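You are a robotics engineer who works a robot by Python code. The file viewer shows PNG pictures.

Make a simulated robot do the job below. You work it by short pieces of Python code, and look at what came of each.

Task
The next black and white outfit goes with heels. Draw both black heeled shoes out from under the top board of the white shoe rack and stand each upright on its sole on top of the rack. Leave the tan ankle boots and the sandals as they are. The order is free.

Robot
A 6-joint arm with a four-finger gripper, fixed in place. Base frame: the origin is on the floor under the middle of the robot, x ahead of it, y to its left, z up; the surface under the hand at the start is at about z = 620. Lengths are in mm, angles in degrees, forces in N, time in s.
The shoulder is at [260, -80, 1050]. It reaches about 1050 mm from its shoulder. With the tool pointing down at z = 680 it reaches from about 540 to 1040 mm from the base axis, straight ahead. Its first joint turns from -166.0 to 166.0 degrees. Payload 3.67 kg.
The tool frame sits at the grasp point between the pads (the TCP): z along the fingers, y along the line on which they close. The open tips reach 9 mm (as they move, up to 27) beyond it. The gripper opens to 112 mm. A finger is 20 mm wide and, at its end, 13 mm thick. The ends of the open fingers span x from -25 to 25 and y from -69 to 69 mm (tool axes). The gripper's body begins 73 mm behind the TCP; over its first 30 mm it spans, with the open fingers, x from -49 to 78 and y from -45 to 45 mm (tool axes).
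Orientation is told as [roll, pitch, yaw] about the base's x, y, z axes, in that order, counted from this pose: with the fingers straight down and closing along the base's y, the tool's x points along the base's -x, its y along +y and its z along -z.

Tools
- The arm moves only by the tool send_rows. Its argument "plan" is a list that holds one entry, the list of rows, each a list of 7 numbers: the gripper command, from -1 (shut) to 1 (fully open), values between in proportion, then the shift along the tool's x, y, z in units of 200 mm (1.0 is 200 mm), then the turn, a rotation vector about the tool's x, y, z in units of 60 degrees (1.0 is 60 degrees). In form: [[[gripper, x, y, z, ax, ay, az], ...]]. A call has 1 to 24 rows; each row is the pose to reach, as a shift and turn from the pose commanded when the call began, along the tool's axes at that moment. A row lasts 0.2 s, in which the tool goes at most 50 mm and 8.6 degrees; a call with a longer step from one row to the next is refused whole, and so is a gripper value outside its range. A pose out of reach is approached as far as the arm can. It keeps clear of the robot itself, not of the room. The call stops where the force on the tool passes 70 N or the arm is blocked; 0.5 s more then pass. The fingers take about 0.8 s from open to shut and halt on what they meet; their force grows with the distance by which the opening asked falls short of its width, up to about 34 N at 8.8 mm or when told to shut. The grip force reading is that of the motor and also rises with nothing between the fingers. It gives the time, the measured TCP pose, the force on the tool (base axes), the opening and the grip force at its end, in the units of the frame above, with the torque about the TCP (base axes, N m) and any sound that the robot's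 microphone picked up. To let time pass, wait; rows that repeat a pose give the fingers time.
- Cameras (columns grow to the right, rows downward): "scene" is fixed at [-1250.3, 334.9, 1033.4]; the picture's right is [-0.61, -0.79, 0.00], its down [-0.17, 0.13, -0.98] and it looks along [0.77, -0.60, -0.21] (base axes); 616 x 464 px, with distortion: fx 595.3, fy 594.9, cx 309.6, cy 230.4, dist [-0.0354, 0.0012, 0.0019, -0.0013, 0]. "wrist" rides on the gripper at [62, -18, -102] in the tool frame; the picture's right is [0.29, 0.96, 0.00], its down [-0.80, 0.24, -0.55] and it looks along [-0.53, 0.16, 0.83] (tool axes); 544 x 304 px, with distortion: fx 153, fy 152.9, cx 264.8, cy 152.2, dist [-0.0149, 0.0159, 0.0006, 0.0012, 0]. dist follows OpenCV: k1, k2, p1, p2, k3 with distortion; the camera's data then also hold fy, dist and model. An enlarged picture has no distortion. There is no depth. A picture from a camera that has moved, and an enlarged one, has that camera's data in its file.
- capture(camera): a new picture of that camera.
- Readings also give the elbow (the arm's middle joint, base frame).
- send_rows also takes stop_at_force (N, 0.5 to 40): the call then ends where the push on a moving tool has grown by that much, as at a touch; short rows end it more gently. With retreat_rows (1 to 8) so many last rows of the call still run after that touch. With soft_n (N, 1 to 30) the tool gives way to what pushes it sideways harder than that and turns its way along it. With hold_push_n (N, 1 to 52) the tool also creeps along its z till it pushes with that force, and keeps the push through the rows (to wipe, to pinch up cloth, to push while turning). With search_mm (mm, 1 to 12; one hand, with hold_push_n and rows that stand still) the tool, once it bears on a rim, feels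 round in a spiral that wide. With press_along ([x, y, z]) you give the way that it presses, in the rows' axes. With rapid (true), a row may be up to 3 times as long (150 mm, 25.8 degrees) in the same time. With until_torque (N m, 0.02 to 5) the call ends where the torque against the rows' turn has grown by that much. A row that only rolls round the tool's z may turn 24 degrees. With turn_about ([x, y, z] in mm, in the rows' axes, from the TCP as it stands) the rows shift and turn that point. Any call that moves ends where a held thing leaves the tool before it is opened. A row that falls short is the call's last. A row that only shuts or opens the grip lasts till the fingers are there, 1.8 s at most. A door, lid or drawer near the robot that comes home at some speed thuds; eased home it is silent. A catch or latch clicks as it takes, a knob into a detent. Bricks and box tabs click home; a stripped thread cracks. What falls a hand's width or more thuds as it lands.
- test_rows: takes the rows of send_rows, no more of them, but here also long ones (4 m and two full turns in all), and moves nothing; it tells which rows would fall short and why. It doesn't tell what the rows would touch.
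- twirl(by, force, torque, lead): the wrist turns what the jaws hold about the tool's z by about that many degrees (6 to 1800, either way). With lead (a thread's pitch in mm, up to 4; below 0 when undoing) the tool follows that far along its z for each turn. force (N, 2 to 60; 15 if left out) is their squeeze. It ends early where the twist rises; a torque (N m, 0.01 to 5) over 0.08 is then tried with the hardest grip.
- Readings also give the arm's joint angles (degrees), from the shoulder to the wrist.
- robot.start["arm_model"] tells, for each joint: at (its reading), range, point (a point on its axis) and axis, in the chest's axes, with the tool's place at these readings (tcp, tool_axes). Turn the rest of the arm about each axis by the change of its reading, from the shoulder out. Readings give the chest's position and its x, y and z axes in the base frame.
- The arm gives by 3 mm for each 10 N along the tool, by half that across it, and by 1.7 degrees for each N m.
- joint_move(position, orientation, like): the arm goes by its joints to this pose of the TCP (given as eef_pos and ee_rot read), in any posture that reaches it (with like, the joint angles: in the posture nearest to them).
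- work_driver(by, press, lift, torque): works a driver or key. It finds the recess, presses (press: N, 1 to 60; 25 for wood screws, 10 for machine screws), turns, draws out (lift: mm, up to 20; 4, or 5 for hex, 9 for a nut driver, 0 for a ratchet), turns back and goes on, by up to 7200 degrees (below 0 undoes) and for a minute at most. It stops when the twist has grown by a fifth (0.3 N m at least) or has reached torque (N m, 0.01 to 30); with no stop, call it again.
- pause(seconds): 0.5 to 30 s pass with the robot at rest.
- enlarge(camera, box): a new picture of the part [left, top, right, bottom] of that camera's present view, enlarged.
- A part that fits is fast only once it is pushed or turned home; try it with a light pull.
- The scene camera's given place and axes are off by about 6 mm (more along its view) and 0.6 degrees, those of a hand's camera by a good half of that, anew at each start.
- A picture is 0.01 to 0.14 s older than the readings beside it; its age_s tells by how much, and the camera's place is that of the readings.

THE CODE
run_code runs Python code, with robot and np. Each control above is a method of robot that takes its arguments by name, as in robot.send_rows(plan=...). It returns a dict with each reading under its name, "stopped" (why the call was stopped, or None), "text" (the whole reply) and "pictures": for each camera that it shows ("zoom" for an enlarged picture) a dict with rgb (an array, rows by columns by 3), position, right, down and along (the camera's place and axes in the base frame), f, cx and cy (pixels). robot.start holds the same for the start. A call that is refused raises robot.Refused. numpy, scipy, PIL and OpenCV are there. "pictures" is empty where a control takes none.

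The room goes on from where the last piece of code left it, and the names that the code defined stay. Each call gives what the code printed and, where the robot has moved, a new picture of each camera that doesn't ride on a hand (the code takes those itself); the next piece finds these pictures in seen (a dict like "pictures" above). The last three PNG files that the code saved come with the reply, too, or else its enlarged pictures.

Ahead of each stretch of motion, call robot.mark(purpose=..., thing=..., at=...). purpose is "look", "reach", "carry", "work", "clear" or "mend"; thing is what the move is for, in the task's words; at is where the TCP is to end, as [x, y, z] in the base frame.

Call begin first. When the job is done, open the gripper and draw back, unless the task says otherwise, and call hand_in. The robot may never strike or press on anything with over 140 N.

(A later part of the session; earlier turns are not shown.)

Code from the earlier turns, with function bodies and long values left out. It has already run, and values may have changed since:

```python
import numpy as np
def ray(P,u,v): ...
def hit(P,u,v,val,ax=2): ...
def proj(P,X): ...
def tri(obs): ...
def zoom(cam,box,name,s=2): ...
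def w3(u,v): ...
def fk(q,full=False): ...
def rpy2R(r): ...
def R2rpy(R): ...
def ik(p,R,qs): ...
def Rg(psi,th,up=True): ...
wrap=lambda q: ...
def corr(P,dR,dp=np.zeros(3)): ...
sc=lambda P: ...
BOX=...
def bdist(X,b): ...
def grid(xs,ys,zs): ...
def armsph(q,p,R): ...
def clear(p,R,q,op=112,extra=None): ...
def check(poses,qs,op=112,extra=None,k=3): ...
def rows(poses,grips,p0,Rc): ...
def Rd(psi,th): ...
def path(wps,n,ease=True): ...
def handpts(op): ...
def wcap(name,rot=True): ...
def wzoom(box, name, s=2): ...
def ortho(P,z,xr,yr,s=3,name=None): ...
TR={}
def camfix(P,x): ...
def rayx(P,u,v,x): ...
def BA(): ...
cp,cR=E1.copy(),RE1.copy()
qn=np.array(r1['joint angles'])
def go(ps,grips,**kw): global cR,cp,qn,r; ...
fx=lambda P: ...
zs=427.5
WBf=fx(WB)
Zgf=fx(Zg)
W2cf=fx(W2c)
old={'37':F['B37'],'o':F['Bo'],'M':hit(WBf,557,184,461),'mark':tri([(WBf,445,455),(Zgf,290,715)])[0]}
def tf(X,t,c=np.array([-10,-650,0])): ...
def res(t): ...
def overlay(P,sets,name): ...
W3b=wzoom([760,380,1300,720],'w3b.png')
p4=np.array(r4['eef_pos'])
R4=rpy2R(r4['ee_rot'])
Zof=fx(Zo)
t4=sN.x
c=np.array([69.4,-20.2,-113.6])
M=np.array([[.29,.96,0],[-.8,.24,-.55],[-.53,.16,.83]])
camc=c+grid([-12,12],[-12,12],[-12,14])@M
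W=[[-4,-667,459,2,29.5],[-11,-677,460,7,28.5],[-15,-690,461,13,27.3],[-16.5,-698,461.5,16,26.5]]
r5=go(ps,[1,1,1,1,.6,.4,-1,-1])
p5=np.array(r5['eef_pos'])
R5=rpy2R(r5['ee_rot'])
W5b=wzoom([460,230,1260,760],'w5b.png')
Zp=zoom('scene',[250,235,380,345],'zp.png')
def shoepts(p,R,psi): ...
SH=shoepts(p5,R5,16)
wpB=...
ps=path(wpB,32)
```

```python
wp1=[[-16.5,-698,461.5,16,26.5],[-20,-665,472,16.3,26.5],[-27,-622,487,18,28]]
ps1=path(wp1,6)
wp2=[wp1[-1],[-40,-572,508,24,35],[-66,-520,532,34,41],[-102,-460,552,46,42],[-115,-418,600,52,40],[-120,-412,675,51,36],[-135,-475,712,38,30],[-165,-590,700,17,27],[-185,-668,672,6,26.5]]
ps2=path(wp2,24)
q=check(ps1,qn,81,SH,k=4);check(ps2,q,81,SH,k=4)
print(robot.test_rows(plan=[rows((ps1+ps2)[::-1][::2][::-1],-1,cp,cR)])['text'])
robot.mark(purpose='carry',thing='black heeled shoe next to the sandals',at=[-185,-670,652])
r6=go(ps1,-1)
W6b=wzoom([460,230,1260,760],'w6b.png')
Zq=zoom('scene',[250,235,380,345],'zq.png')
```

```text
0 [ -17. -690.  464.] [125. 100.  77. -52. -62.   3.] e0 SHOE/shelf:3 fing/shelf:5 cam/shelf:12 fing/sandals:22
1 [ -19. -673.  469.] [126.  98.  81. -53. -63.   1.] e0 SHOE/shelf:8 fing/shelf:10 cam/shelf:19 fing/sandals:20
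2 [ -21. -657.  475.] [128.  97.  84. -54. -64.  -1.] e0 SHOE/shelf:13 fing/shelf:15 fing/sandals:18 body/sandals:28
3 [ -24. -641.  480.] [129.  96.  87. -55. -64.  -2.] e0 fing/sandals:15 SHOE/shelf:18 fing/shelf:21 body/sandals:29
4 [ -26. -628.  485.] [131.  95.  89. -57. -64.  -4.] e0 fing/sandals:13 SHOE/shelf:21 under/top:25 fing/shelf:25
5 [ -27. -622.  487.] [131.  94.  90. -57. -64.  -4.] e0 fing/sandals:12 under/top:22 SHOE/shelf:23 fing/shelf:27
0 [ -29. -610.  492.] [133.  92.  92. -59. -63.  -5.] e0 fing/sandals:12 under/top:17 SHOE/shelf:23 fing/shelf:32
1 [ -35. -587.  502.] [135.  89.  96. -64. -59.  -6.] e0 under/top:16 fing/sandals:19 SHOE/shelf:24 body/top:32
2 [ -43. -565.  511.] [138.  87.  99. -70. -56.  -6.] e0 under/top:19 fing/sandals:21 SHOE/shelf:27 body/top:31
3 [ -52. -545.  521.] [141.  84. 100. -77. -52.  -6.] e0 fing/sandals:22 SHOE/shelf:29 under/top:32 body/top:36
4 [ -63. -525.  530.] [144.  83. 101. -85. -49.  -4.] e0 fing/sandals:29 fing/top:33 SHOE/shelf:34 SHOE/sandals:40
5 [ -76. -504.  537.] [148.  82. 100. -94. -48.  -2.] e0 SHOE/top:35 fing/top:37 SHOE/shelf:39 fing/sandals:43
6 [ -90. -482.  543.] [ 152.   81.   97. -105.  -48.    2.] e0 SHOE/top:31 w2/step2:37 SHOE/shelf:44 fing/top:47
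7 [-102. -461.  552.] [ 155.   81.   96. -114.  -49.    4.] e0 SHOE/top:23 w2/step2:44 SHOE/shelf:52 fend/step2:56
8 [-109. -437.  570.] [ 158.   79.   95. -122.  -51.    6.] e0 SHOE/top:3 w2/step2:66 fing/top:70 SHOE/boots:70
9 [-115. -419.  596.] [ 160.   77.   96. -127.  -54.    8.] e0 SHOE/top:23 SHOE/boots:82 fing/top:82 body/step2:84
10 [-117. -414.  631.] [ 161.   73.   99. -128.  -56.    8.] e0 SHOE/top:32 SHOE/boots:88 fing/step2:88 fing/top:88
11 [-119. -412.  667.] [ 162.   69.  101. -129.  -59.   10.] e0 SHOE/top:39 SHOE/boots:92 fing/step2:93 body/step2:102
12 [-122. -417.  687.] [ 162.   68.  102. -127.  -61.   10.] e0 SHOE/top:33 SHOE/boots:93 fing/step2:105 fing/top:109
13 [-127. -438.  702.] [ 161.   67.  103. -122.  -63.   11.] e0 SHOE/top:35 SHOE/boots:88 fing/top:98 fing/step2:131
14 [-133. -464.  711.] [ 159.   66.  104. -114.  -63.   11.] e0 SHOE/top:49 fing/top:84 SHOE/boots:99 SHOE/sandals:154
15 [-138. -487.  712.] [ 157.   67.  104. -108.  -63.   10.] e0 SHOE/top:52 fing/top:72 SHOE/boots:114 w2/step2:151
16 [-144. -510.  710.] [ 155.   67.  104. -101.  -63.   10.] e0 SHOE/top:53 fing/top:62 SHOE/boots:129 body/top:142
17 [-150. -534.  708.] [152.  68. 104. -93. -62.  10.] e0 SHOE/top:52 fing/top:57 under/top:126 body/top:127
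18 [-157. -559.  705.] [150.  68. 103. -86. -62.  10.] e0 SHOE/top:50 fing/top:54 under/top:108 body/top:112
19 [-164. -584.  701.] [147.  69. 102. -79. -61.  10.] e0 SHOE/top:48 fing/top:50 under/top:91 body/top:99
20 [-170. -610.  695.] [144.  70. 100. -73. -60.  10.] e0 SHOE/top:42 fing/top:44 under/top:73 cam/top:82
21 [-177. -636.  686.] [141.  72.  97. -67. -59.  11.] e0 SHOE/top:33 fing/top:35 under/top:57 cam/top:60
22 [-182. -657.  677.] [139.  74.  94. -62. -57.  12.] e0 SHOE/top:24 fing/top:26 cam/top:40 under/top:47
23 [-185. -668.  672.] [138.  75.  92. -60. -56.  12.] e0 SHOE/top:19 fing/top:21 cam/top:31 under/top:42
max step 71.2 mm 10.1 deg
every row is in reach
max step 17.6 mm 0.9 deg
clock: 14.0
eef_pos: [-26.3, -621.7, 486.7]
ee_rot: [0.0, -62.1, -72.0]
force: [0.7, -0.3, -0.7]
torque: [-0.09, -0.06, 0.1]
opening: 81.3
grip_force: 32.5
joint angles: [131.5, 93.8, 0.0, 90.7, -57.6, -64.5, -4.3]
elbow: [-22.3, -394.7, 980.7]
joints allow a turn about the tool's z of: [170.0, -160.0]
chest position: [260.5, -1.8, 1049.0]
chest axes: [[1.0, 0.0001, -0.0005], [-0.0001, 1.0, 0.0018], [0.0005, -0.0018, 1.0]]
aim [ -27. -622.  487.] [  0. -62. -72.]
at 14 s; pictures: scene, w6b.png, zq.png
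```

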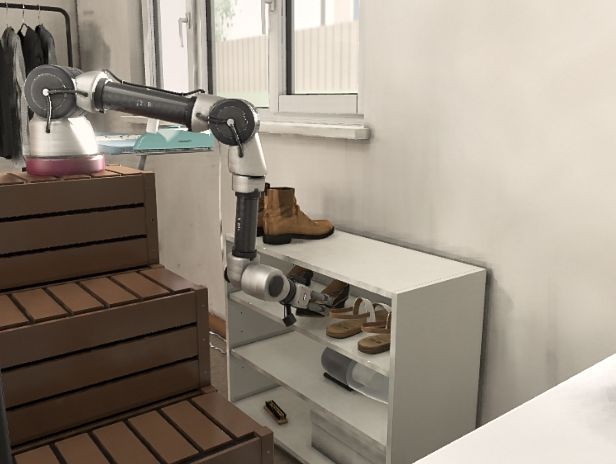

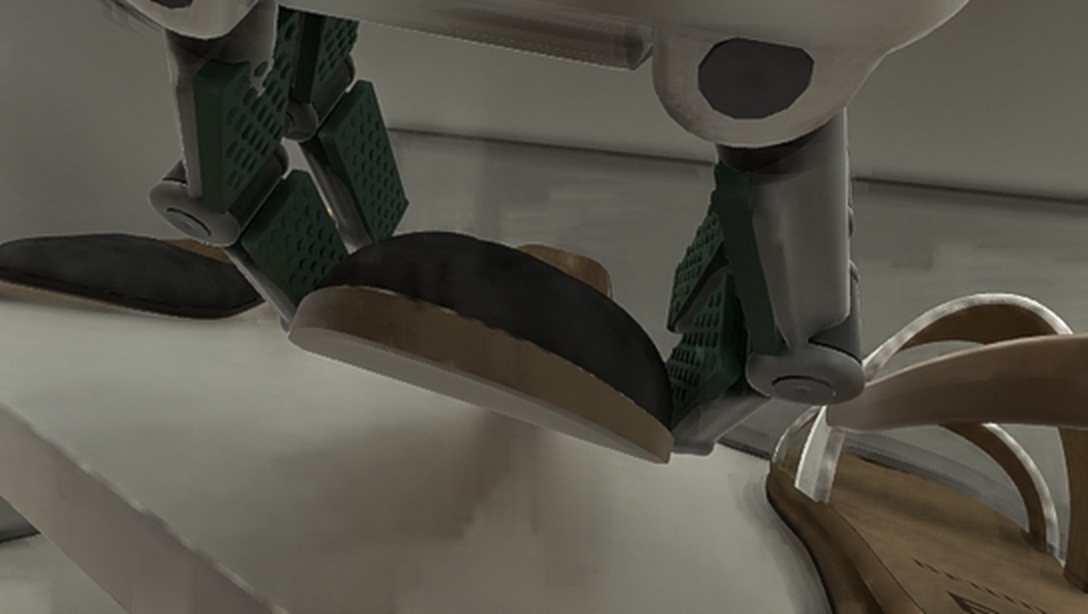

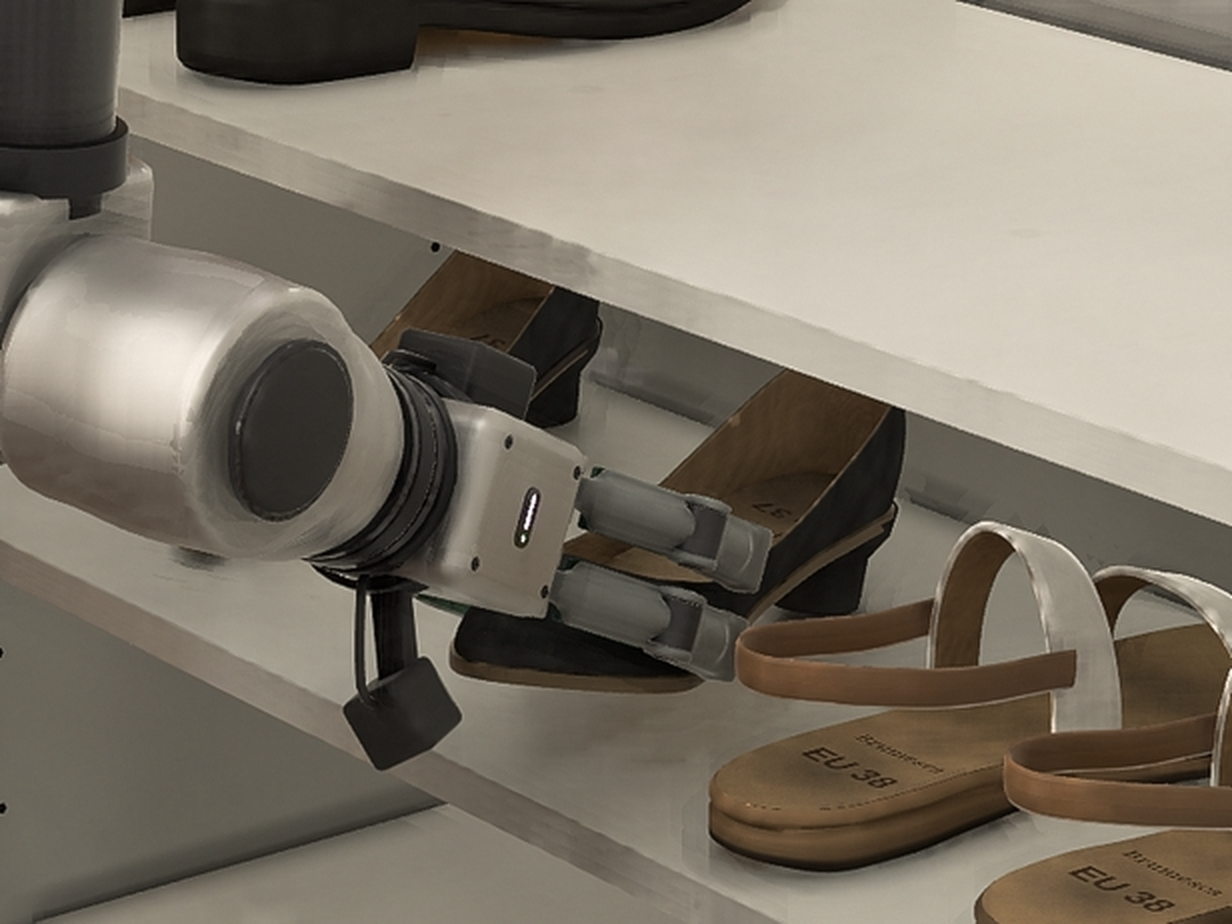

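```python
p6=np.array(r6['eef_pos']);R6=rpy2R(r6['ee_rot']);Zqf=fx(Zq);Zpf=fx(Zp)
hb=hit(Zgf,855,535,zs);print('old heel bottom near',hb, 'right',hit(Zgf,918,515,zs))
print('in pose4',tf(hb,t4), 'dist to TCP', np.linalg.norm((tf(hb,t4)-p5)[:2]))
for z in (zs,zs+5,zs+10): 
    h=hit(Zqf,820,615,z);print(z,h,np.linalg.norm((h-p6)[:2]),np.degrees(np.arctan2(h[0]-p6[0],p6[1]-h[1])))
print(np.degrees(np.arctan2(tf(hb,t4)[0]-p5[0],p5[1]-tf(hb,t4)[1])))
Zr=zoom('scene',[295,262,375,327],'zr.png')
W6c=wzoom([600,330,1120,800],'w6c.png')
```

```text
old heel bottom near [  29.  -780.5  427.5] right [  30.4 -797.5  427.5]
in pose4 [  13.9 -830.9  427.5] dist to TCP 138.07767235149814
427.5 [  16.1 -758.9  427.5] 143.6216095255241 17.157698086770292
432.5 [   5.5 -749.7  432.5] 131.91507186541304 13.94811564839846
437.5 [  -5.1 -740.5  437.5] 120.70196552214013 10.128245535313624
12.936035283114059
at 14 s; pictures: zr.png, w6c.png
```

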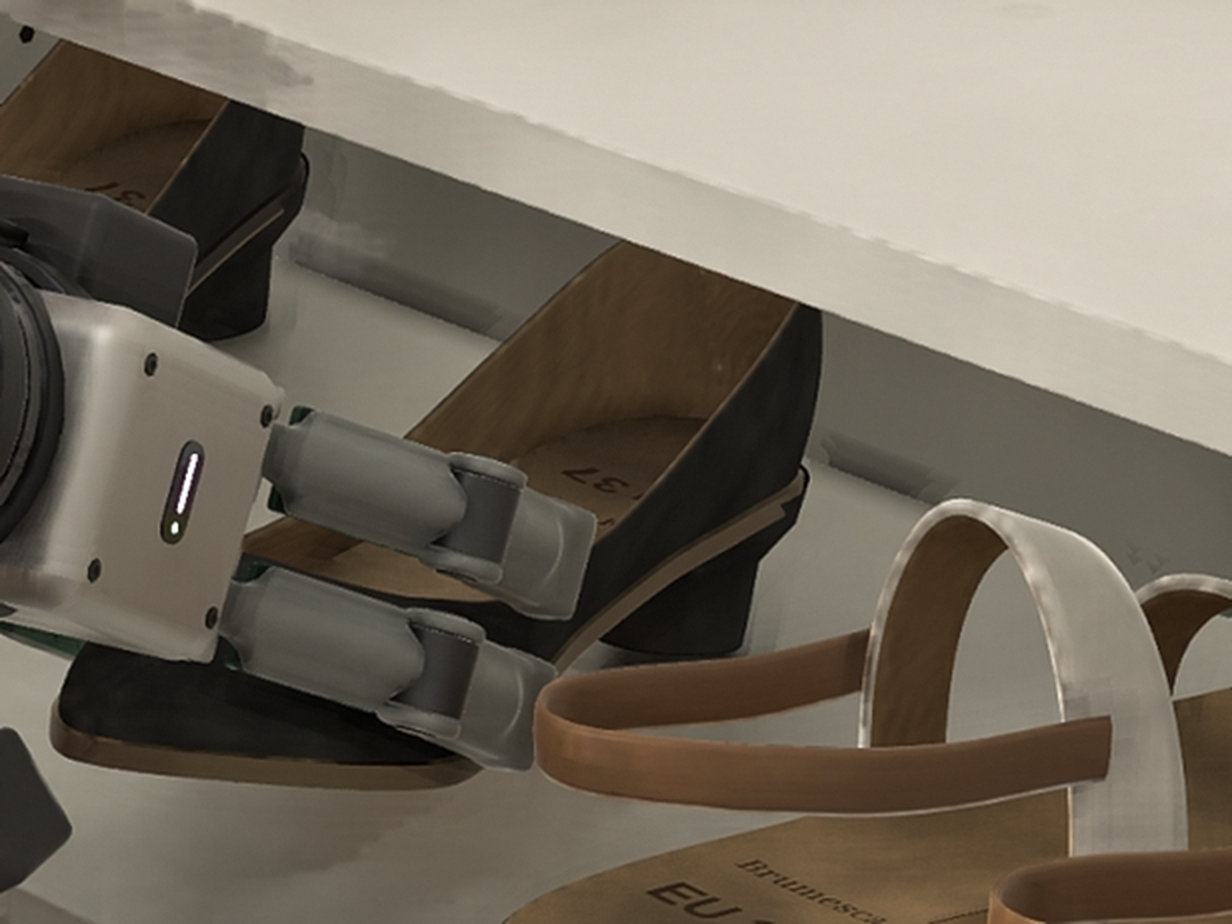

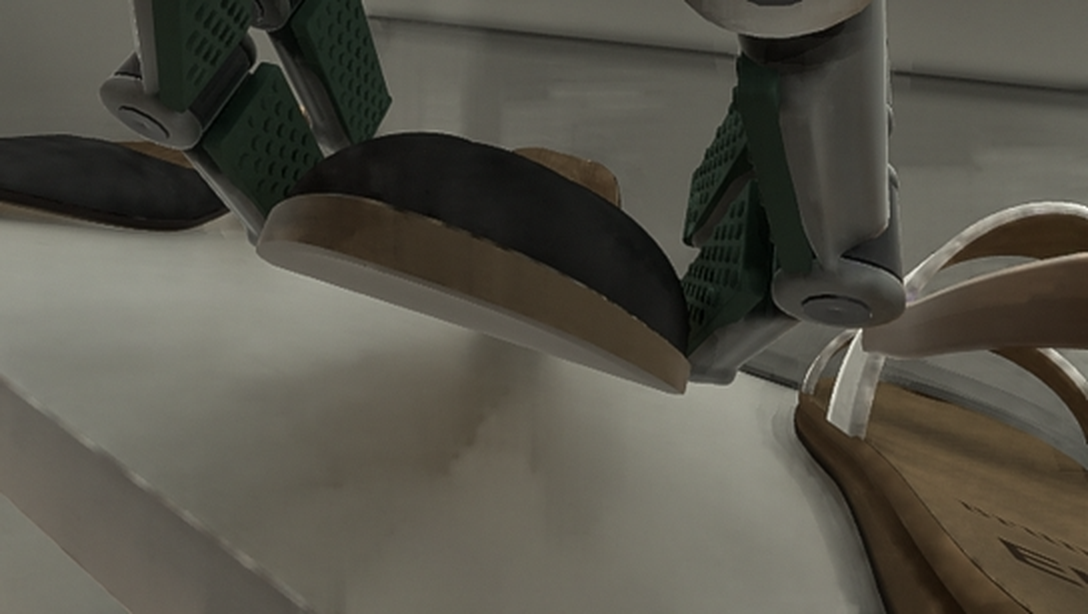

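```python
rr=robot.pause(seconds=0.5);print(rr['text'])
# shoe frame from the first views (old pose): d along, u across, h up
psi0=19.5;a=np.radians(psi0);fB=np.array([np.sin(a),-np.cos(a),0]);lB=np.array([np.cos(a),np.sin(a),0])
tipB=np.array([-39,-581,zs])
def duh(X): X=np.atleast_2d(X)-tipB;return np.c_[X@fB,X@lB,X[:,2]]
def curvematch(Pa,A,Pb,B):
    B=np.array(B,float);t=np.linspace(0,len(B)-1,300);Bd=np.c_[np.interp(t,range(len(B)),B[:,0]),np.interp(t,range(len(B)),B[:,1])]
    out=[]
    rb=[ray(Pb,*b) for b in Bd]
    for u,v in A:
        o,d=ray(Pa,u,v);e=[abs((ob-o)@np.cross(d,db))/np.linalg.norm(np.cross(d,db)) for ob,db in rb]
        k=int(np.argmin(e));out.append(tri([(Pa,u,v),(Pb,*Bd[k])])[0])
    return np.array(out)
print('near topline');print(duh(curvematch(Zgf,[(640,578),(690,545),(740,490),(800,415),(850,335),(895,255),(930,180)],WBf,[(555,318),(570,295),(577,260),(586,205),(595,150),(603,100)])))
print('far topline');print(duh(curvematch(Zgf,[(365,515),(420,468),(480,410),(540,335),(600,262),(660,180),(720,105)],WBf,[(432,283),(424,262),(437,230),(455,190),(478,135),(497,90),(513,60)])))
print('text',duh(np.array([old[k] for k in old])))
print('heel',duh(np.array([hb,hit(Zgf,918,515,zs),hit(Zgf,797,533,zs)])))
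# near sole edge, on planes u=const
for uv in [(620,795),(668,735),(742,585),(790,520),(850,450),(905,405),(950,365)]:
    o,d=ray(Zgf,*uv);print(uv,[duh(o+d*((uu-(o-tipB)@lB)/(d@lB)))[0] for uu in (-40,-32,-25)])
```

```text
clock: 14.5
eef_pos: [-26.8, -621.9, 486.6]
ee_rot: [0.0, -62.1, -72.0]
force: [0.7, 1.2, -1.4]
mean force: [0.66, 0.09, -1.16]
torque: [-0.07, -0.05, 0.07]
opening: 81.3
grip_force: 32.4
joint angles: [131.5, 93.8, 0.0, 90.6, -57.6, -64.5, -4.2]
elbow: [-22.3, -394.7, 980.7]
chest position: [260.5, -1.8, 1049.0]
chest axes: [[1.0, 0.0, -0.0005], [0.0, 1.0, 0.0018], [0.0005, -0.0018, 1.0]]
near topline
[[ 91.6 -26.1  31.7]
 [105.1 -28.2  34.2]
 [124.5 -27.1  38.6]
 [149.3 -25.1  45.3]
 [170.8 -23.1  54.2]
 [190.7 -21.1  63.8]
 [204.1 -20.   72.8]]
far topline
[[ 84.7  26.8  35.1]
 [111.8  32.3  35. ]
 [132.5  32.4  40.1]
 [153.2  32.3  48.8]
 [174.3  32.3  57.1]
 [194.6  31.6  67.9]
 [212.3  29.8  76.8]]
text [[198.6  15.5  35.6]
 [178.   20.2  33.7]
 [179.4  -8.6  33.5]
 [ 14.7  -3.1  25.8]]
heel [[210.8  -2.5   0. ]
 [227.2  -6.9   0. ]
 [205.7   7.2   0. ]]
(620, 795) [array([ 62.2, -40. ,   3.7]), array([ 75.7, -32. ,  -2.3]), array([ 87.5, -25. ,  -7.6])]
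(668, 735) [array([ 78.3, -40. ,   9.6]), array([ 92. , -32. ,   3.7]), array([103.9, -25. ,  -1.5])]
(742, 585) [array([103.3, -40. ,  29.6]), array([117.2, -32. ,  23.9]), array([129.4, -25. ,  18.9])]
(790, 520) [array([120. , -40. ,  36.8]), array([134.1, -32. ,  31.1]), array([146.4, -25. ,  26.2])]
(850, 450) [array([141.3, -40. ,  43.7]), array([155.6, -32. ,  38.1]), array([168.1, -25. ,  33.2])]
(905, 405) [array([161.3, -40. ,  46.6]), array([175.8, -32. ,  41. ]), array([188.5, -25. ,  36.1])]
(950, 365) [array([177.9, -40. ,  49.5]), array([192.6, -32. ,  44. ]), array([205.4, -25. ,  39.1])]
at 15 s; pictures: scene
```

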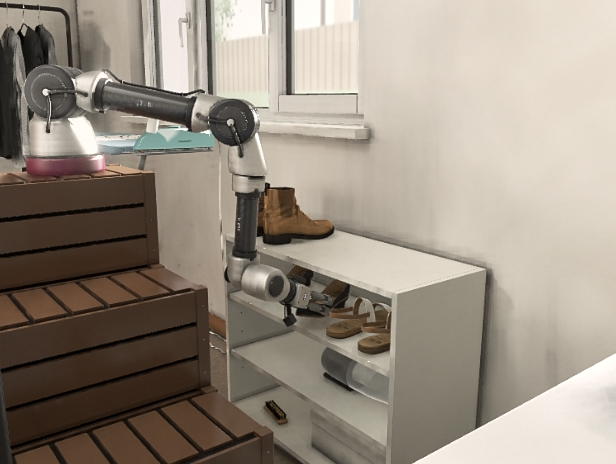

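```python
def handpts(op):
    h=op/2; tip=9+np.sqrt(53**2-(h-16)**2)-34.8
    f=grid([-25,0,25],[-h-13,-h,h,h+13],np.linspace(tip-45,tip,4))
    kn=grid([-25,25],[-h-20,h+20],[tip-55,tip-42])
    body=grid([-28,0,28],[-40,0,40],np.linspace(-138,-73,6))
    und=grid([-49],[-22,0,22],np.linspace(-146,-90,8))
    c=np.array([69.4,-20.2,-113.6]);M=np.array([[.29,.96,0],[-.8,.24,-.55],[-.53,.16,.83]])
    cam=np.r_[c+grid([-12,12],[-12,12],[-12,14])@M,[[72,-20,-141]]]
    return {'fing':np.r_[f,kn],'body':body,'under':und,'cam':cam}
BOX['sandals']=([-370,-850,425],[-111,-600,520])
robot.mark(purpose='work',thing='black heeled shoe next to the sandals: draw it to the shelf edge',at=[-20,-588,461.5])
W=[[-25.5,-615,483,17.6,27.8],[-23,-603,475,16.8,27.2],[-21,-593,467,16.2,26.7],[-20,-588,462.5,16,26.5],[-20,-588,461.5,16,26.5]]
ps=[(np.array(w[:3],float),Rd(*w[3:])) for w in W]
check(ps,qn,81,k=4)
ps+=[ps[-1]]
r7=go(ps,[-1,-1,-1,-1,-1,.82])
p7=np.array(r7['eef_pos']);R7=rpy2R(r7['ee_rot'])
W7b=wzoom([460,230,1260,760],'w7b.png');TR[id(W7b)]=R7
Zs=zoom('scene',[265,250,365,335],'zs.png')
```

```text
0 [ -26. -615.  483.] [132.  95.  91. -57. -65.  -5.] e0 fing/sandals:17 fing/shelf:23 under/top:27 body/sandals:44
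1 [ -23. -603.  475.] [132.  96.  91. -56. -66.  -6.] e0 fing/shelf:16 fing/sandals:23 under/top:41 body/sandals:51
2 [ -21. -593.  467.] [133.  97.  91. -56. -68.  -8.] e0 fing/shelf:8 fing/sandals:28 under/top:53 body/sandals:59
3 [ -20. -588.  462.] [133.  98.  91. -56. -68.  -8.] e0 fing/shelf:3 fing/sandals:31 under/top:60 body/shelf:62
4 [ -20. -588.  462.] [133.  98.  91. -56. -68.  -8.] e0 fing/shelf:2 fing/sandals:31 under/top:61 body/shelf:62
max step 14.6 mm 1.0 deg
clock: 16.3
eef_pos: [-20.9, -587.4, 461.2]
ee_rot: [0.2, -63.5, -74.1]
force: [0.0, -0.1, -0.8]
torque: [0.01, 0.02, -0.01]
opening: 101.8
grip_force: 0.0
joint angles: [133.3, 97.5, 0.0, 91.3, -56.0, -68.3, -8.1]
elbow: [-24.3, -383.3, 957.2]
joints allow a turn about the tool's z of: [180.0, -160.0]
chest position: [260.5, -1.7, 1049.0]
chest axes: [[1.0, 0.0, -0.0005], [0.0, 1.0, 0.0017], [0.0005, -0.0017, 1.0]]
aim [ -20.  -588.   461.5] [  0.  -63.5 -74. ]
at 16 s; pictures: scene, w7b.png, zs.png
```

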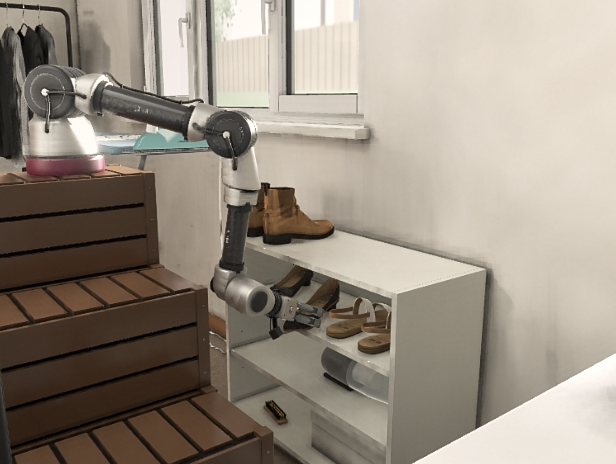

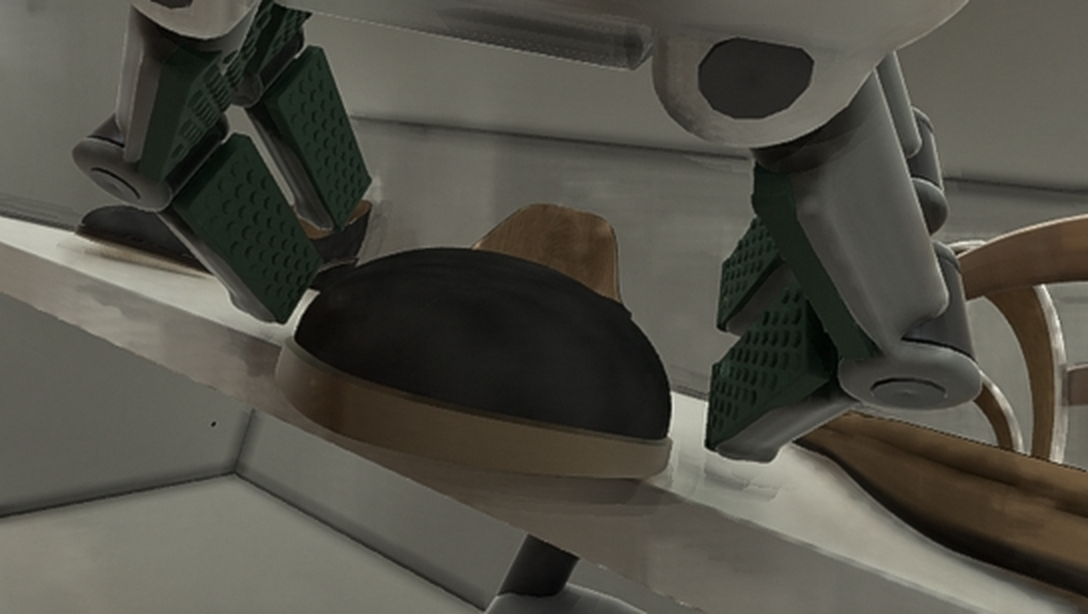

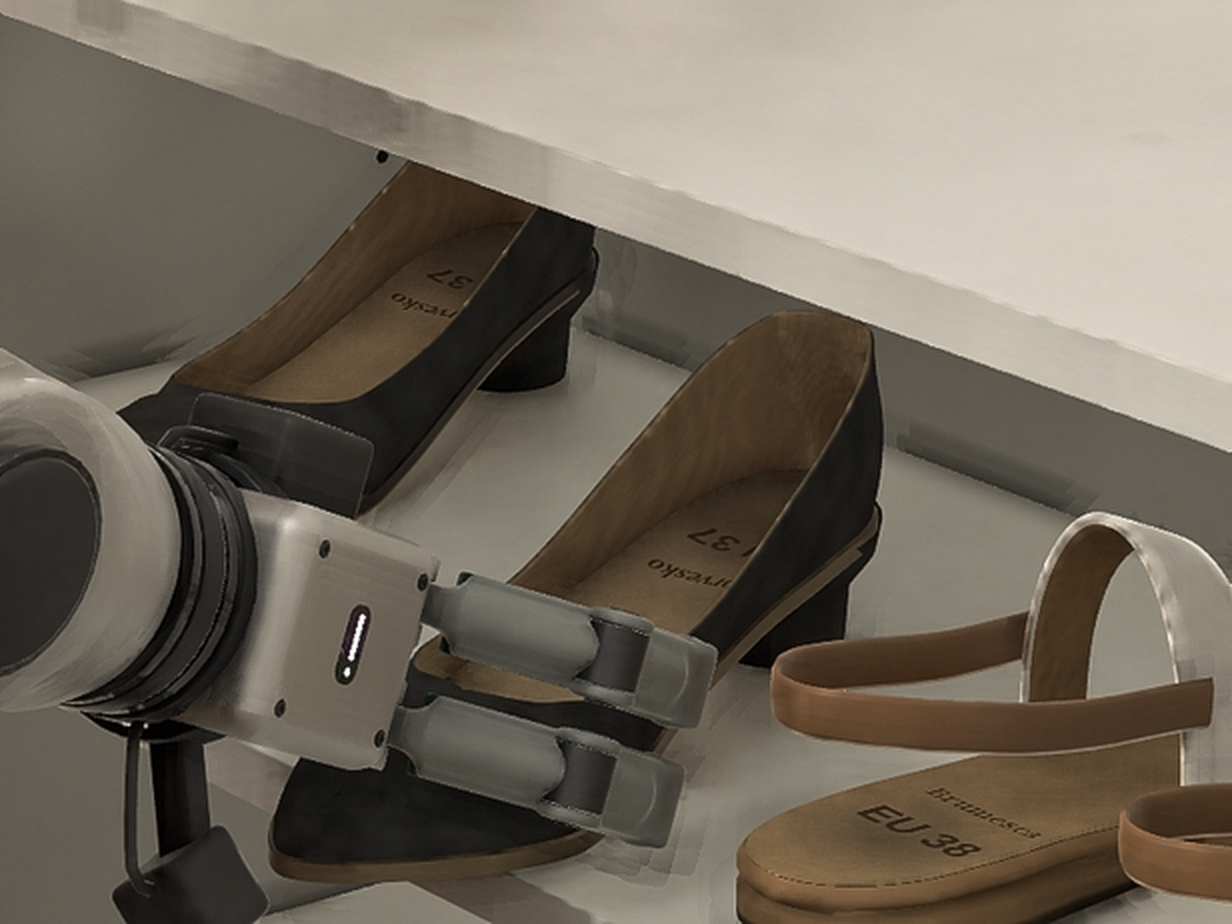

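```python
robot.mark(purpose='reach',thing='black heeled shoe next to the sandals: its waist',at=[-2,-650.5,479.5])
W=[[-18,-595,466,16,26.8],[-13,-612,473,16,27.3],[-8,-630,478,16,27.8],[-3.7,-644.5,479.5,16,28],[-2,-650.5,479.5,16,28]]
ps=[(np.array(w[:3],float),Rd(*w[3:])) for w in W]
check(ps,qn,100,k=4)
ps+=[ps[-1]]*3
r8=go(ps,[.82,.82,.82,.7,.55,.3,-1,-1])
p8=np.array(r8['eef_pos']);R8=rpy2R(r8['ee_rot'])
W8b=wzoom([460,230,1260,760],'w8b.png');TR[id(W8b)]=R8
Zt=zoom('scene',[265,250,365,335],'zt.png')
```

```text
0 [ -18. -595.  466.] [132.  97.  91. -55. -68.  -8.] e0 fing/shelf:9 fing/sandals:21 under/top:53 body/sandals:60
1 [ -13. -612.  473.] [130.  96.  91. -53. -67.  -6.] e0 fing/shelf:16 fing/sandals:21 under/top:38 body/sandals:54
2 [  -8. -630.  478.] [128.  95.  90. -52. -66.  -5.] e0 fing/shelf:21 fing/sandals:23 under/top:24 body/top:43
3 [  -4. -644.  480.] [126.  95.  89. -51. -65.  -4.] e0 under/top:15 fing/shelf:23 fing/sandals:27 body/top:34
4 [  -2. -650.  480.] [126.  95.  88. -50. -64.  -3.] e0 under/top:13 fing/shelf:23 fing/sandals:29 w3/top:32
max step 19.3 mm 0.5 deg
clock: 19.0
eef_pos: [-2.8, -650.1, 478.5]
ee_rot: [0.3, -61.8, -74.2]
force: [0.3, -0.7, 3.1]
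mean force: [1.46, -0.08, 1.49]
torque: [0.0, -0.02, 0.05]
opening: 66.6
grip_force: 33.3
joint angles: [125.9, 94.9, 0.0, 88.8, -50.6, -64.3, -3.1]
elbow: [13.9, -416.1, 974.6]
joints allow a turn about the tool's z of: [170.0, -170.0]
chest position: [260.6, -1.8, 1049.0]
chest axes: [[1.0, 0.0, -0.0006], [0.0, 1.0, 0.0018], [0.0006, -0.0018, 1.0]]
aim [  -2.  -650.5  479.5] [  0. -62. -74.]
at 19 s; pictures: scene, w8b.png, zt.png
```

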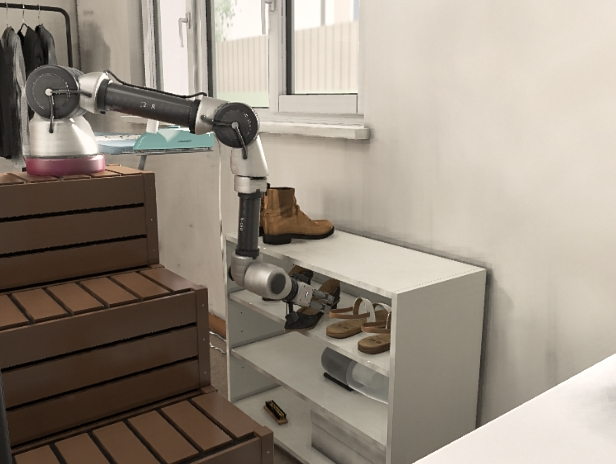

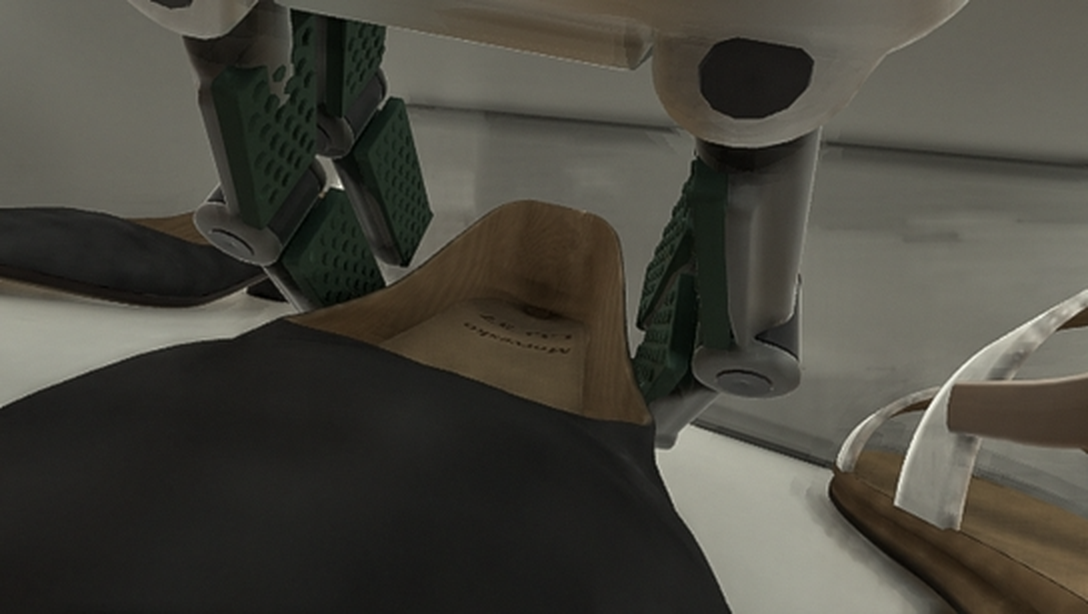

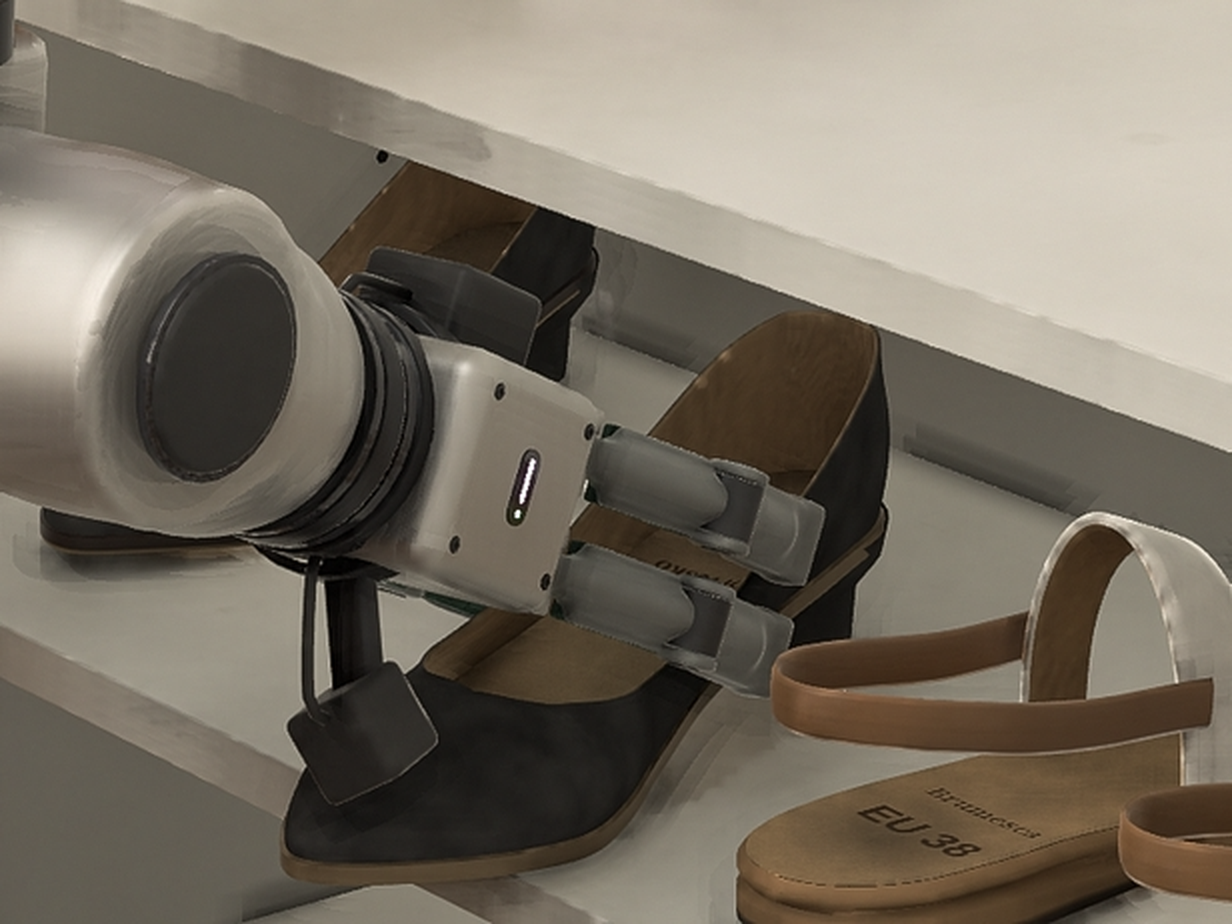

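```python
def shoepts(p,R,psi,d0):
    a=np.radians(psi);f=np.array([np.sin(a),-np.cos(a),0]);l=np.array([np.cos(a),np.sin(a),0]);o=np.array([p[0],p[1],zs])
    S=[]
    for d,w,z0,z1 in [(0,8,6,20),(35,32,2,30),(72,42,0,36),(112,36,8,38),(150,32,22,48),(195,30,0,70),(228,28,0,93),(244,14,35,95)]:
        for s_ in (-1,0,1):
            for z in (z0,(z0+z1)/2,z1): S.append(o+f*(d-d0)+l*w*s_+[0,0,z])
    return (np.array(S)-p)@R
SH=shoepts(p8,R8,16,138)
wp1=[[-2,-650.5,479.5,16,28],[-8,-628,488,16.3,28],[-18,-592,500,18,28.5]]
ps1=path(wp1,5)
wp2=[wp1[-1],[-42,-548,513,26,32],[-82,-498,528,40,35],[-112,-458,552,48,36],[-120,-446,610,49,35],[-124,-446,685,47,33],[-138,-505,722,35,30],[-168,-625,712,14,28],[-182,-715,688,5,28]]
ps2=path(wp2,24)
q=check(ps1,qn,66,SH,k=4);check(ps2,q,66,SH,k=4)
robot.mark(purpose='carry',thing='black heeled shoe next to the sandals',at=[-183,-725,669])
r9=go(ps1,-1)
W9b=wzoom([460,230,1260,760],'w9b.png')
Zu=zoom('scene',[255,250,355,335],'zu.png')
```

```text
0 [  -4. -642.  483.] [126.  95.  90. -51. -65.  -4.] e0 SHOE/shelf:4 under/top:14 fing/shelf:22 body/top:32
1 [  -8. -627.  489.] [128.  94.  92. -52. -66.  -5.] e0 SHOE/shelf:10 under/top:16 fing/shelf:28 body/top:34
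2 [ -13. -611.  494.] [130.  93.  95. -54. -66.  -7.] e0 SHOE/shelf:15 under/top:19 fing/shelf:33 body/top:37
3 [ -16. -598.  498.] [132.  92.  96. -56. -66.  -8.] e0 SHOE/shelf:19 under/top:21 fing/shelf:37 fing/sandals:38
4 [ -18. -592.  500.] [133.  91.  97. -57. -66.  -8.] e0 SHOE/shelf:21 under/top:23 fing/sandals:38 fing/shelf:39
0 [ -23. -581.  503.] [135.  91.  98. -61. -64.  -9.] e0 SHOE/shelf:23 under/top:28 fing/sandals:39 body/top:41
1 [ -35. -560.  509.] [139.  89.  99. -68. -62.  -8.] e0 SHOE/shelf:26 fing/sandals:39 under/top:42 body/top:43
2 [ -46. -542.  515.] [142.  88.  99. -76. -59.  -7.] e0 SHOE/shelf:30 w2/step2:36 fing/sandals:38 fend/step2:44
3 [ -59. -526.  519.] [146.  87.  97. -85. -57.  -5.] e0 w2/step2:25 SHOE/shelf:32 fend/step2:33 fing/sandals:38
4 [ -72. -510.  524.] [149.  87.  95. -95. -55.  -2.] e0 w2/step2:15 fend/step2:25 SHOE/shelf:36 fing/sandals:43
5 [ -86. -493.  530.] [ 152.   86.   92. -104.  -55.    2.] e0 w2/step2:10 fend/step2:25 SHOE/top:40 SHOE/shelf:41
6 [-102. -472.  539.] [ 155.   86.   89. -114.  -56.    6.] e0 w2/step2:27 SHOE/top:32 fend/step2:42 SHOE/shelf:53
7 [-113. -457.  554.] [ 158.   84.   89. -120.  -57.    8.] e0 SHOE/top:28 w2/step2:49 fend/step2:61 fing/top:64
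8 [-118. -448.  586.] [ 159.   80.   92. -122.  -59.    8.] e0 SHOE/top:31 fing/top:58 w2/step2:74 fend/step2:84
9 [-121. -446.  622.] [ 159.   76.   95. -123.  -60.    9.] e0 SHOE/top:36 fing/top:61 SHOE/sandals:94 w2/step2:101
10 [-122. -446.  659.] [ 160.   72.   98. -123.  -61.   10.] e0 SHOE/top:40 fing/top:74 SHOE/step2:111 SHOE/sandals:115
11 [-124. -446.  686.] [ 160.   69.  101. -122.  -62.   11.] e0 SHOE/top:39 fing/top:85 SHOE/step2:111 body/step2:134
12 [-128. -458.  704.] [ 159.   67.  102. -119.  -63.   11.] e0 SHOE/top:37 fing/top:85 SHOE/step2:122 SHOE/sandals:143
13 [-133. -483.  717.] [ 157.   66.  103. -112.  -63.   12.] e0 SHOE/top:44 fing/top:79 SHOE/step2:142 SHOE/sandals:146
14 [-139. -507.  722.] [ 155.   65.  104. -105.  -62.   12.] e0 SHOE/top:49 fing/top:73 SHOE/sandals:148 body/top:150
15 [-144. -529.  721.] [153.  66. 104. -99. -62.  12.] e0 SHOE/top:50 fing/top:69 body/top:139 cam/top:149
16 [-150. -551.  720.] [151.  66. 104. -92. -61.  11.] e0 SHOE/top:49 fing/top:67 body/top:129 cam/top:134
17 [-156. -575.  718.] [148.  67. 103. -85. -60.  12.] e0 SHOE/top:47 fing/top:65 body/top:118 cam/top:119
18 [-162. -599.  715.] [145.  67. 102. -79. -59.  12.] e0 SHOE/top:45 fing/top:63 cam/top:104 body/top:109
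19 [-168. -624.  712.] [142.  68. 100. -73. -58.  13.] e0 SHOE/top:42 fing/top:60 cam/top:89 body/top:103
20 [-173. -651.  707.] [140.  70.  97. -68. -56.  14.] e0 SHOE/top:37 fing/top:55 cam/top:72 body/top:98
21 [-177. -679.  699.] [137.  71.  94. -63. -54.  15.] e0 SHOE/top:29 fing/top:47 cam/top:59 body/top:90
22 [-180. -703.  692.] [135.  73.  90. -60. -52.  16.] e0 SHOE/top:22 fing/top:39 cam/top:49 SHOE/wall:75
23 [-182. -715.  688.] [134.  74.  88. -58. -51.  17.] e0 SHOE/top:18 fing/top:35 cam/top:45 SHOE/wall:63
max step 17.5 mm 0.7 deg
clock: 20.4
eef_pos: [-17.8, -592.5, 500.2]
ee_rot: [-0.2, -61.4, -71.8]
force: [0.2, -0.6, -3.0]
torque: [0.01, 0.0, 0.02]
opening: 66.6
grip_force: 34.0
joint angles: [132.9, 91.1, 0.0, 97.5, -57.3, -65.8, -8.4]
elbow: [-25.8, -388.8, 1003.6]
joints allow a turn about the tool's z of: [180.0, -160.0]
chest position: [260.4, -1.7, 1049.0]
chest axes: [[1.0, 0.0001, -0.0005], [-0.0001, 1.0, 0.0018], [0.0005, -0.0018, 1.0]]
aim [ -18. -592.  500.] [  0.  -61.5 -72. ]
at 20 s; pictures: scene, w9b.png, zu.png
```

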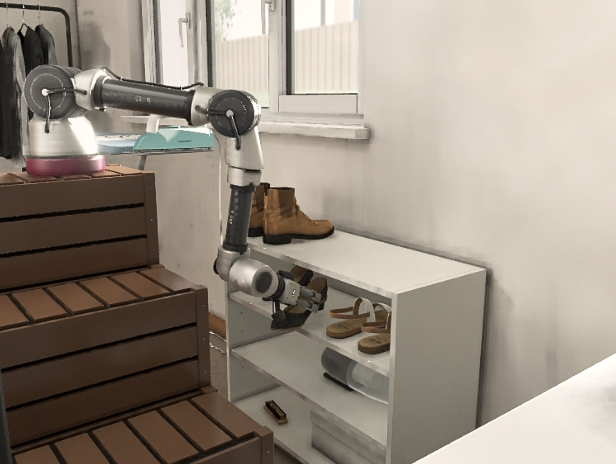

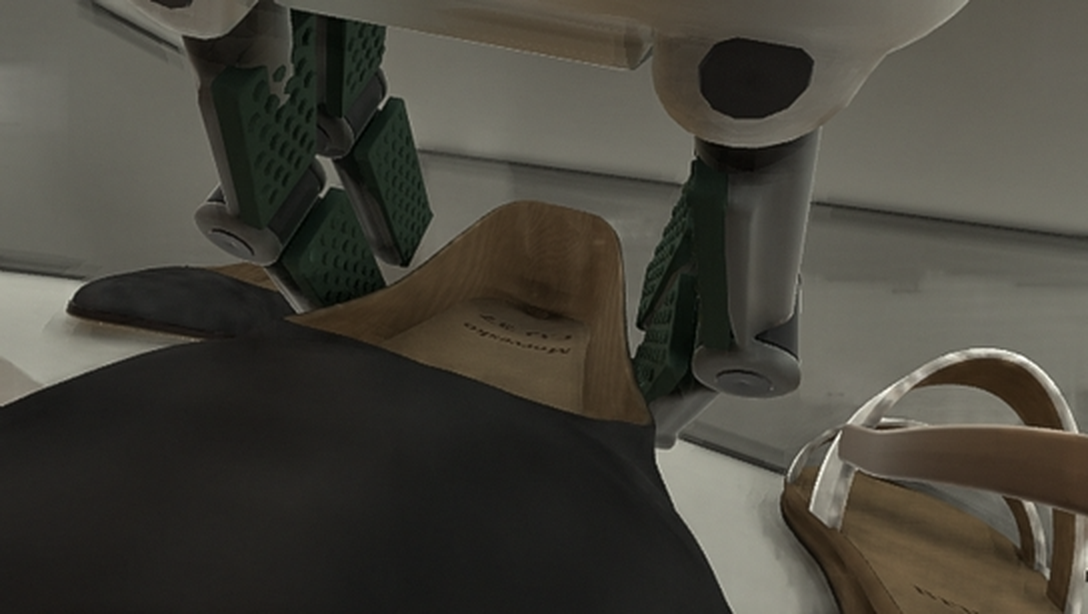

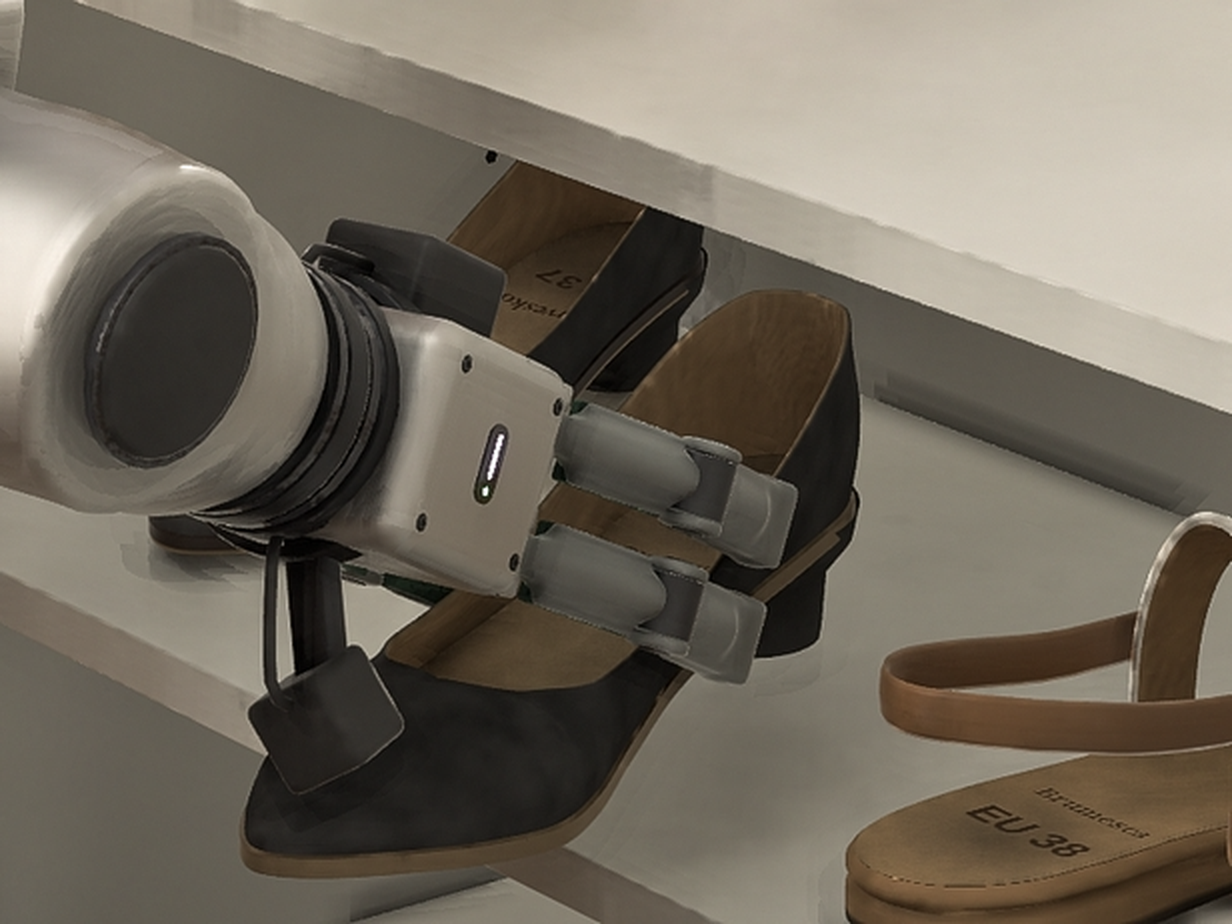

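```python
wp2=[wp1[-1],[-50,-548,516,27,35],[-92,-502,535,41,39],[-116,-460,558,48,38],[-122,-447,615,48,35],[-126,-447,688,46,33],[-140,-508,722,34,30],[-168,-630,712,14,28],[-183,-728,680,5,28]]
ps2=path(wp2,24)
check(ps2,qn,66,SH,k=3)
t=robot.test_rows(plan=[rows(ps2,-1,cp,cR)])['text'];print(t)
```

```text
0 [ -24. -583.  503.] [134.  90.  98. -60. -64.  -8.] e0 SHOE/shelf:22 under/top:25 fing/sandals:38
1 [ -37. -565.  510.] [138.  88.  99. -67. -60.  -8.] e0 SHOE/shelf:24 under/top:35 fing/sandals:36
2 [ -50. -548.  516.] [141.  86.  99. -75. -56.  -6.] e0 SHOE/shelf:27 fing/sandals:32 body/top:41
3 [ -64. -533.  522.] [144.  85.  98. -84. -53.  -4.] e0 fing/sandals:30 SHOE/shelf:30 w2/step2:42
4 [ -78. -519.  527.] [147.  85.  96. -94. -52.  -0.] e0 fing/sandals:33 SHOE/shelf:34 w2/step2:35
5 [ -91. -503.  534.] [ 150.   84.   93. -103.  -52.    3.] e0 w2/step2:31 SHOE/shelf:40 fing/top:42
6 [-105. -480.  544.] [ 154.   84.   91. -113.  -53.    6.] e0 SHOE/top:32 w2/step2:38 fing/top:51
7 [-116. -460.  558.] [ 157.   83.   90. -120.  -55.    8.] e0 SHOE/top:25 w2/step2:55 fing/top:60
8 [-120. -450.  587.] [ 159.   80.   92. -121.  -57.    8.] e0 SHOE/top:28 fing/top:56 w2/step2:75
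9 [-122. -447.  622.] [ 159.   76.   95. -122.  -60.    9.] e0 SHOE/top:34 fing/top:60 SHOE/sandals:92
10 [-124. -447.  660.] [ 160.   72.   98. -122.  -61.   10.] e0 SHOE/top:38 fing/top:74 SHOE/step2:111
11 [-126. -447.  689.] [ 160.   68.  101. -121.  -62.   11.] e0 SHOE/top:38 fing/top:86 SHOE/step2:111
12 [-130. -459.  706.] [ 159.   67.  103. -118.  -63.   11.] e0 SHOE/top:37 fing/top:85 SHOE/step2:122
13 [-135. -485.  718.] [ 157.   66.  104. -111.  -63.   12.] e0 SHOE/top:44 fing/top:78 SHOE/step2:144
14 [-141. -511.  722.] [ 155.   65.  104. -104.  -62.   12.] e0 SHOE/top:49 fing/top:72 SHOE/sandals:148
15 [-146. -534.  721.] [152.  66. 104. -97. -61.  12.] e0 SHOE/top:50 fing/top:69 body/top:137
16 [-152. -558.  720.] [150.  66. 104. -90. -61.  12.] e0 SHOE/top:49 fing/top:67 body/top:126
17 [-158. -582.  718.] [147.  67. 103. -84. -60.  12.] e0 SHOE/top:47 fing/top:65 cam/top:115
18 [-164. -608.  715.] [144.  68. 101. -77. -59.  12.] e0 SHOE/top:45 fing/top:62 cam/top:99
19 [-169. -635.  711.] [141.  69.  99. -72. -57.  13.] e0 SHOE/top:41 fing/top:59 cam/top:83
20 [-174. -662.  705.] [139.  70.  96. -67. -56.  14.] e0 SHOE/top:34 fing/top:52 cam/top:66
21 [-178. -692.  695.] [136.  73.  92. -62. -54.  16.] e0 SHOE/top:24 fing/top:42 cam/top:54
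22 [-181. -716.  685.] [134.  75.  87. -60. -52.  17.] e0 SHOE/top:15 fing/top:32 cam/top:42
23 [-183. -728.  680.] [133.  76.  85. -58. -51.  18.] e0 SHOE/top:10 fing/top:27 cam/top:37
max step 38.2 mm 5.0 deg
every row is in reach
at 20 s; pictures: scene
```

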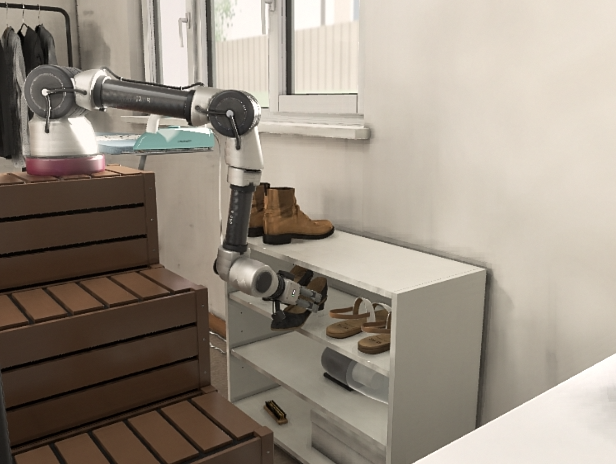

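```python
r10=go(ps2,-1)
W10b=wzoom([460,230,1260,760],'w10b.png')
Zv=zoom('scene',[310,170,450,290],'zv.png')
```

```text
max step 38.2 mm 5.0 deg
clock: 25.7
eef_pos: [-182.6, -727.5, 680.7]
ee_rot: [-0.3, -62.1, -85.0]
force: [0.2, -0.8, -2.6]
torque: [0.02, -0.01, -0.01]
opening: 66.6
grip_force: 34.2
joint angles: [133.1, 75.5, 0.0, 85.7, -57.8, -50.7, 17.7]
elbow: [-29.7, -387.5, 1118.8]
joints allow a turn about the tool's z of: [150.0, -190.0]
chest position: [260.4, -2.1, 1049.0]
chest axes: [[1.0, 0.0, -0.0004], [0.0, 1.0, 0.0021], [0.0004, -0.0021, 1.0]]
aim [-183. -728.  680.] [ -0. -62. -85.]
at 26 s; pictures: scene, w10b.png, zv.png
```

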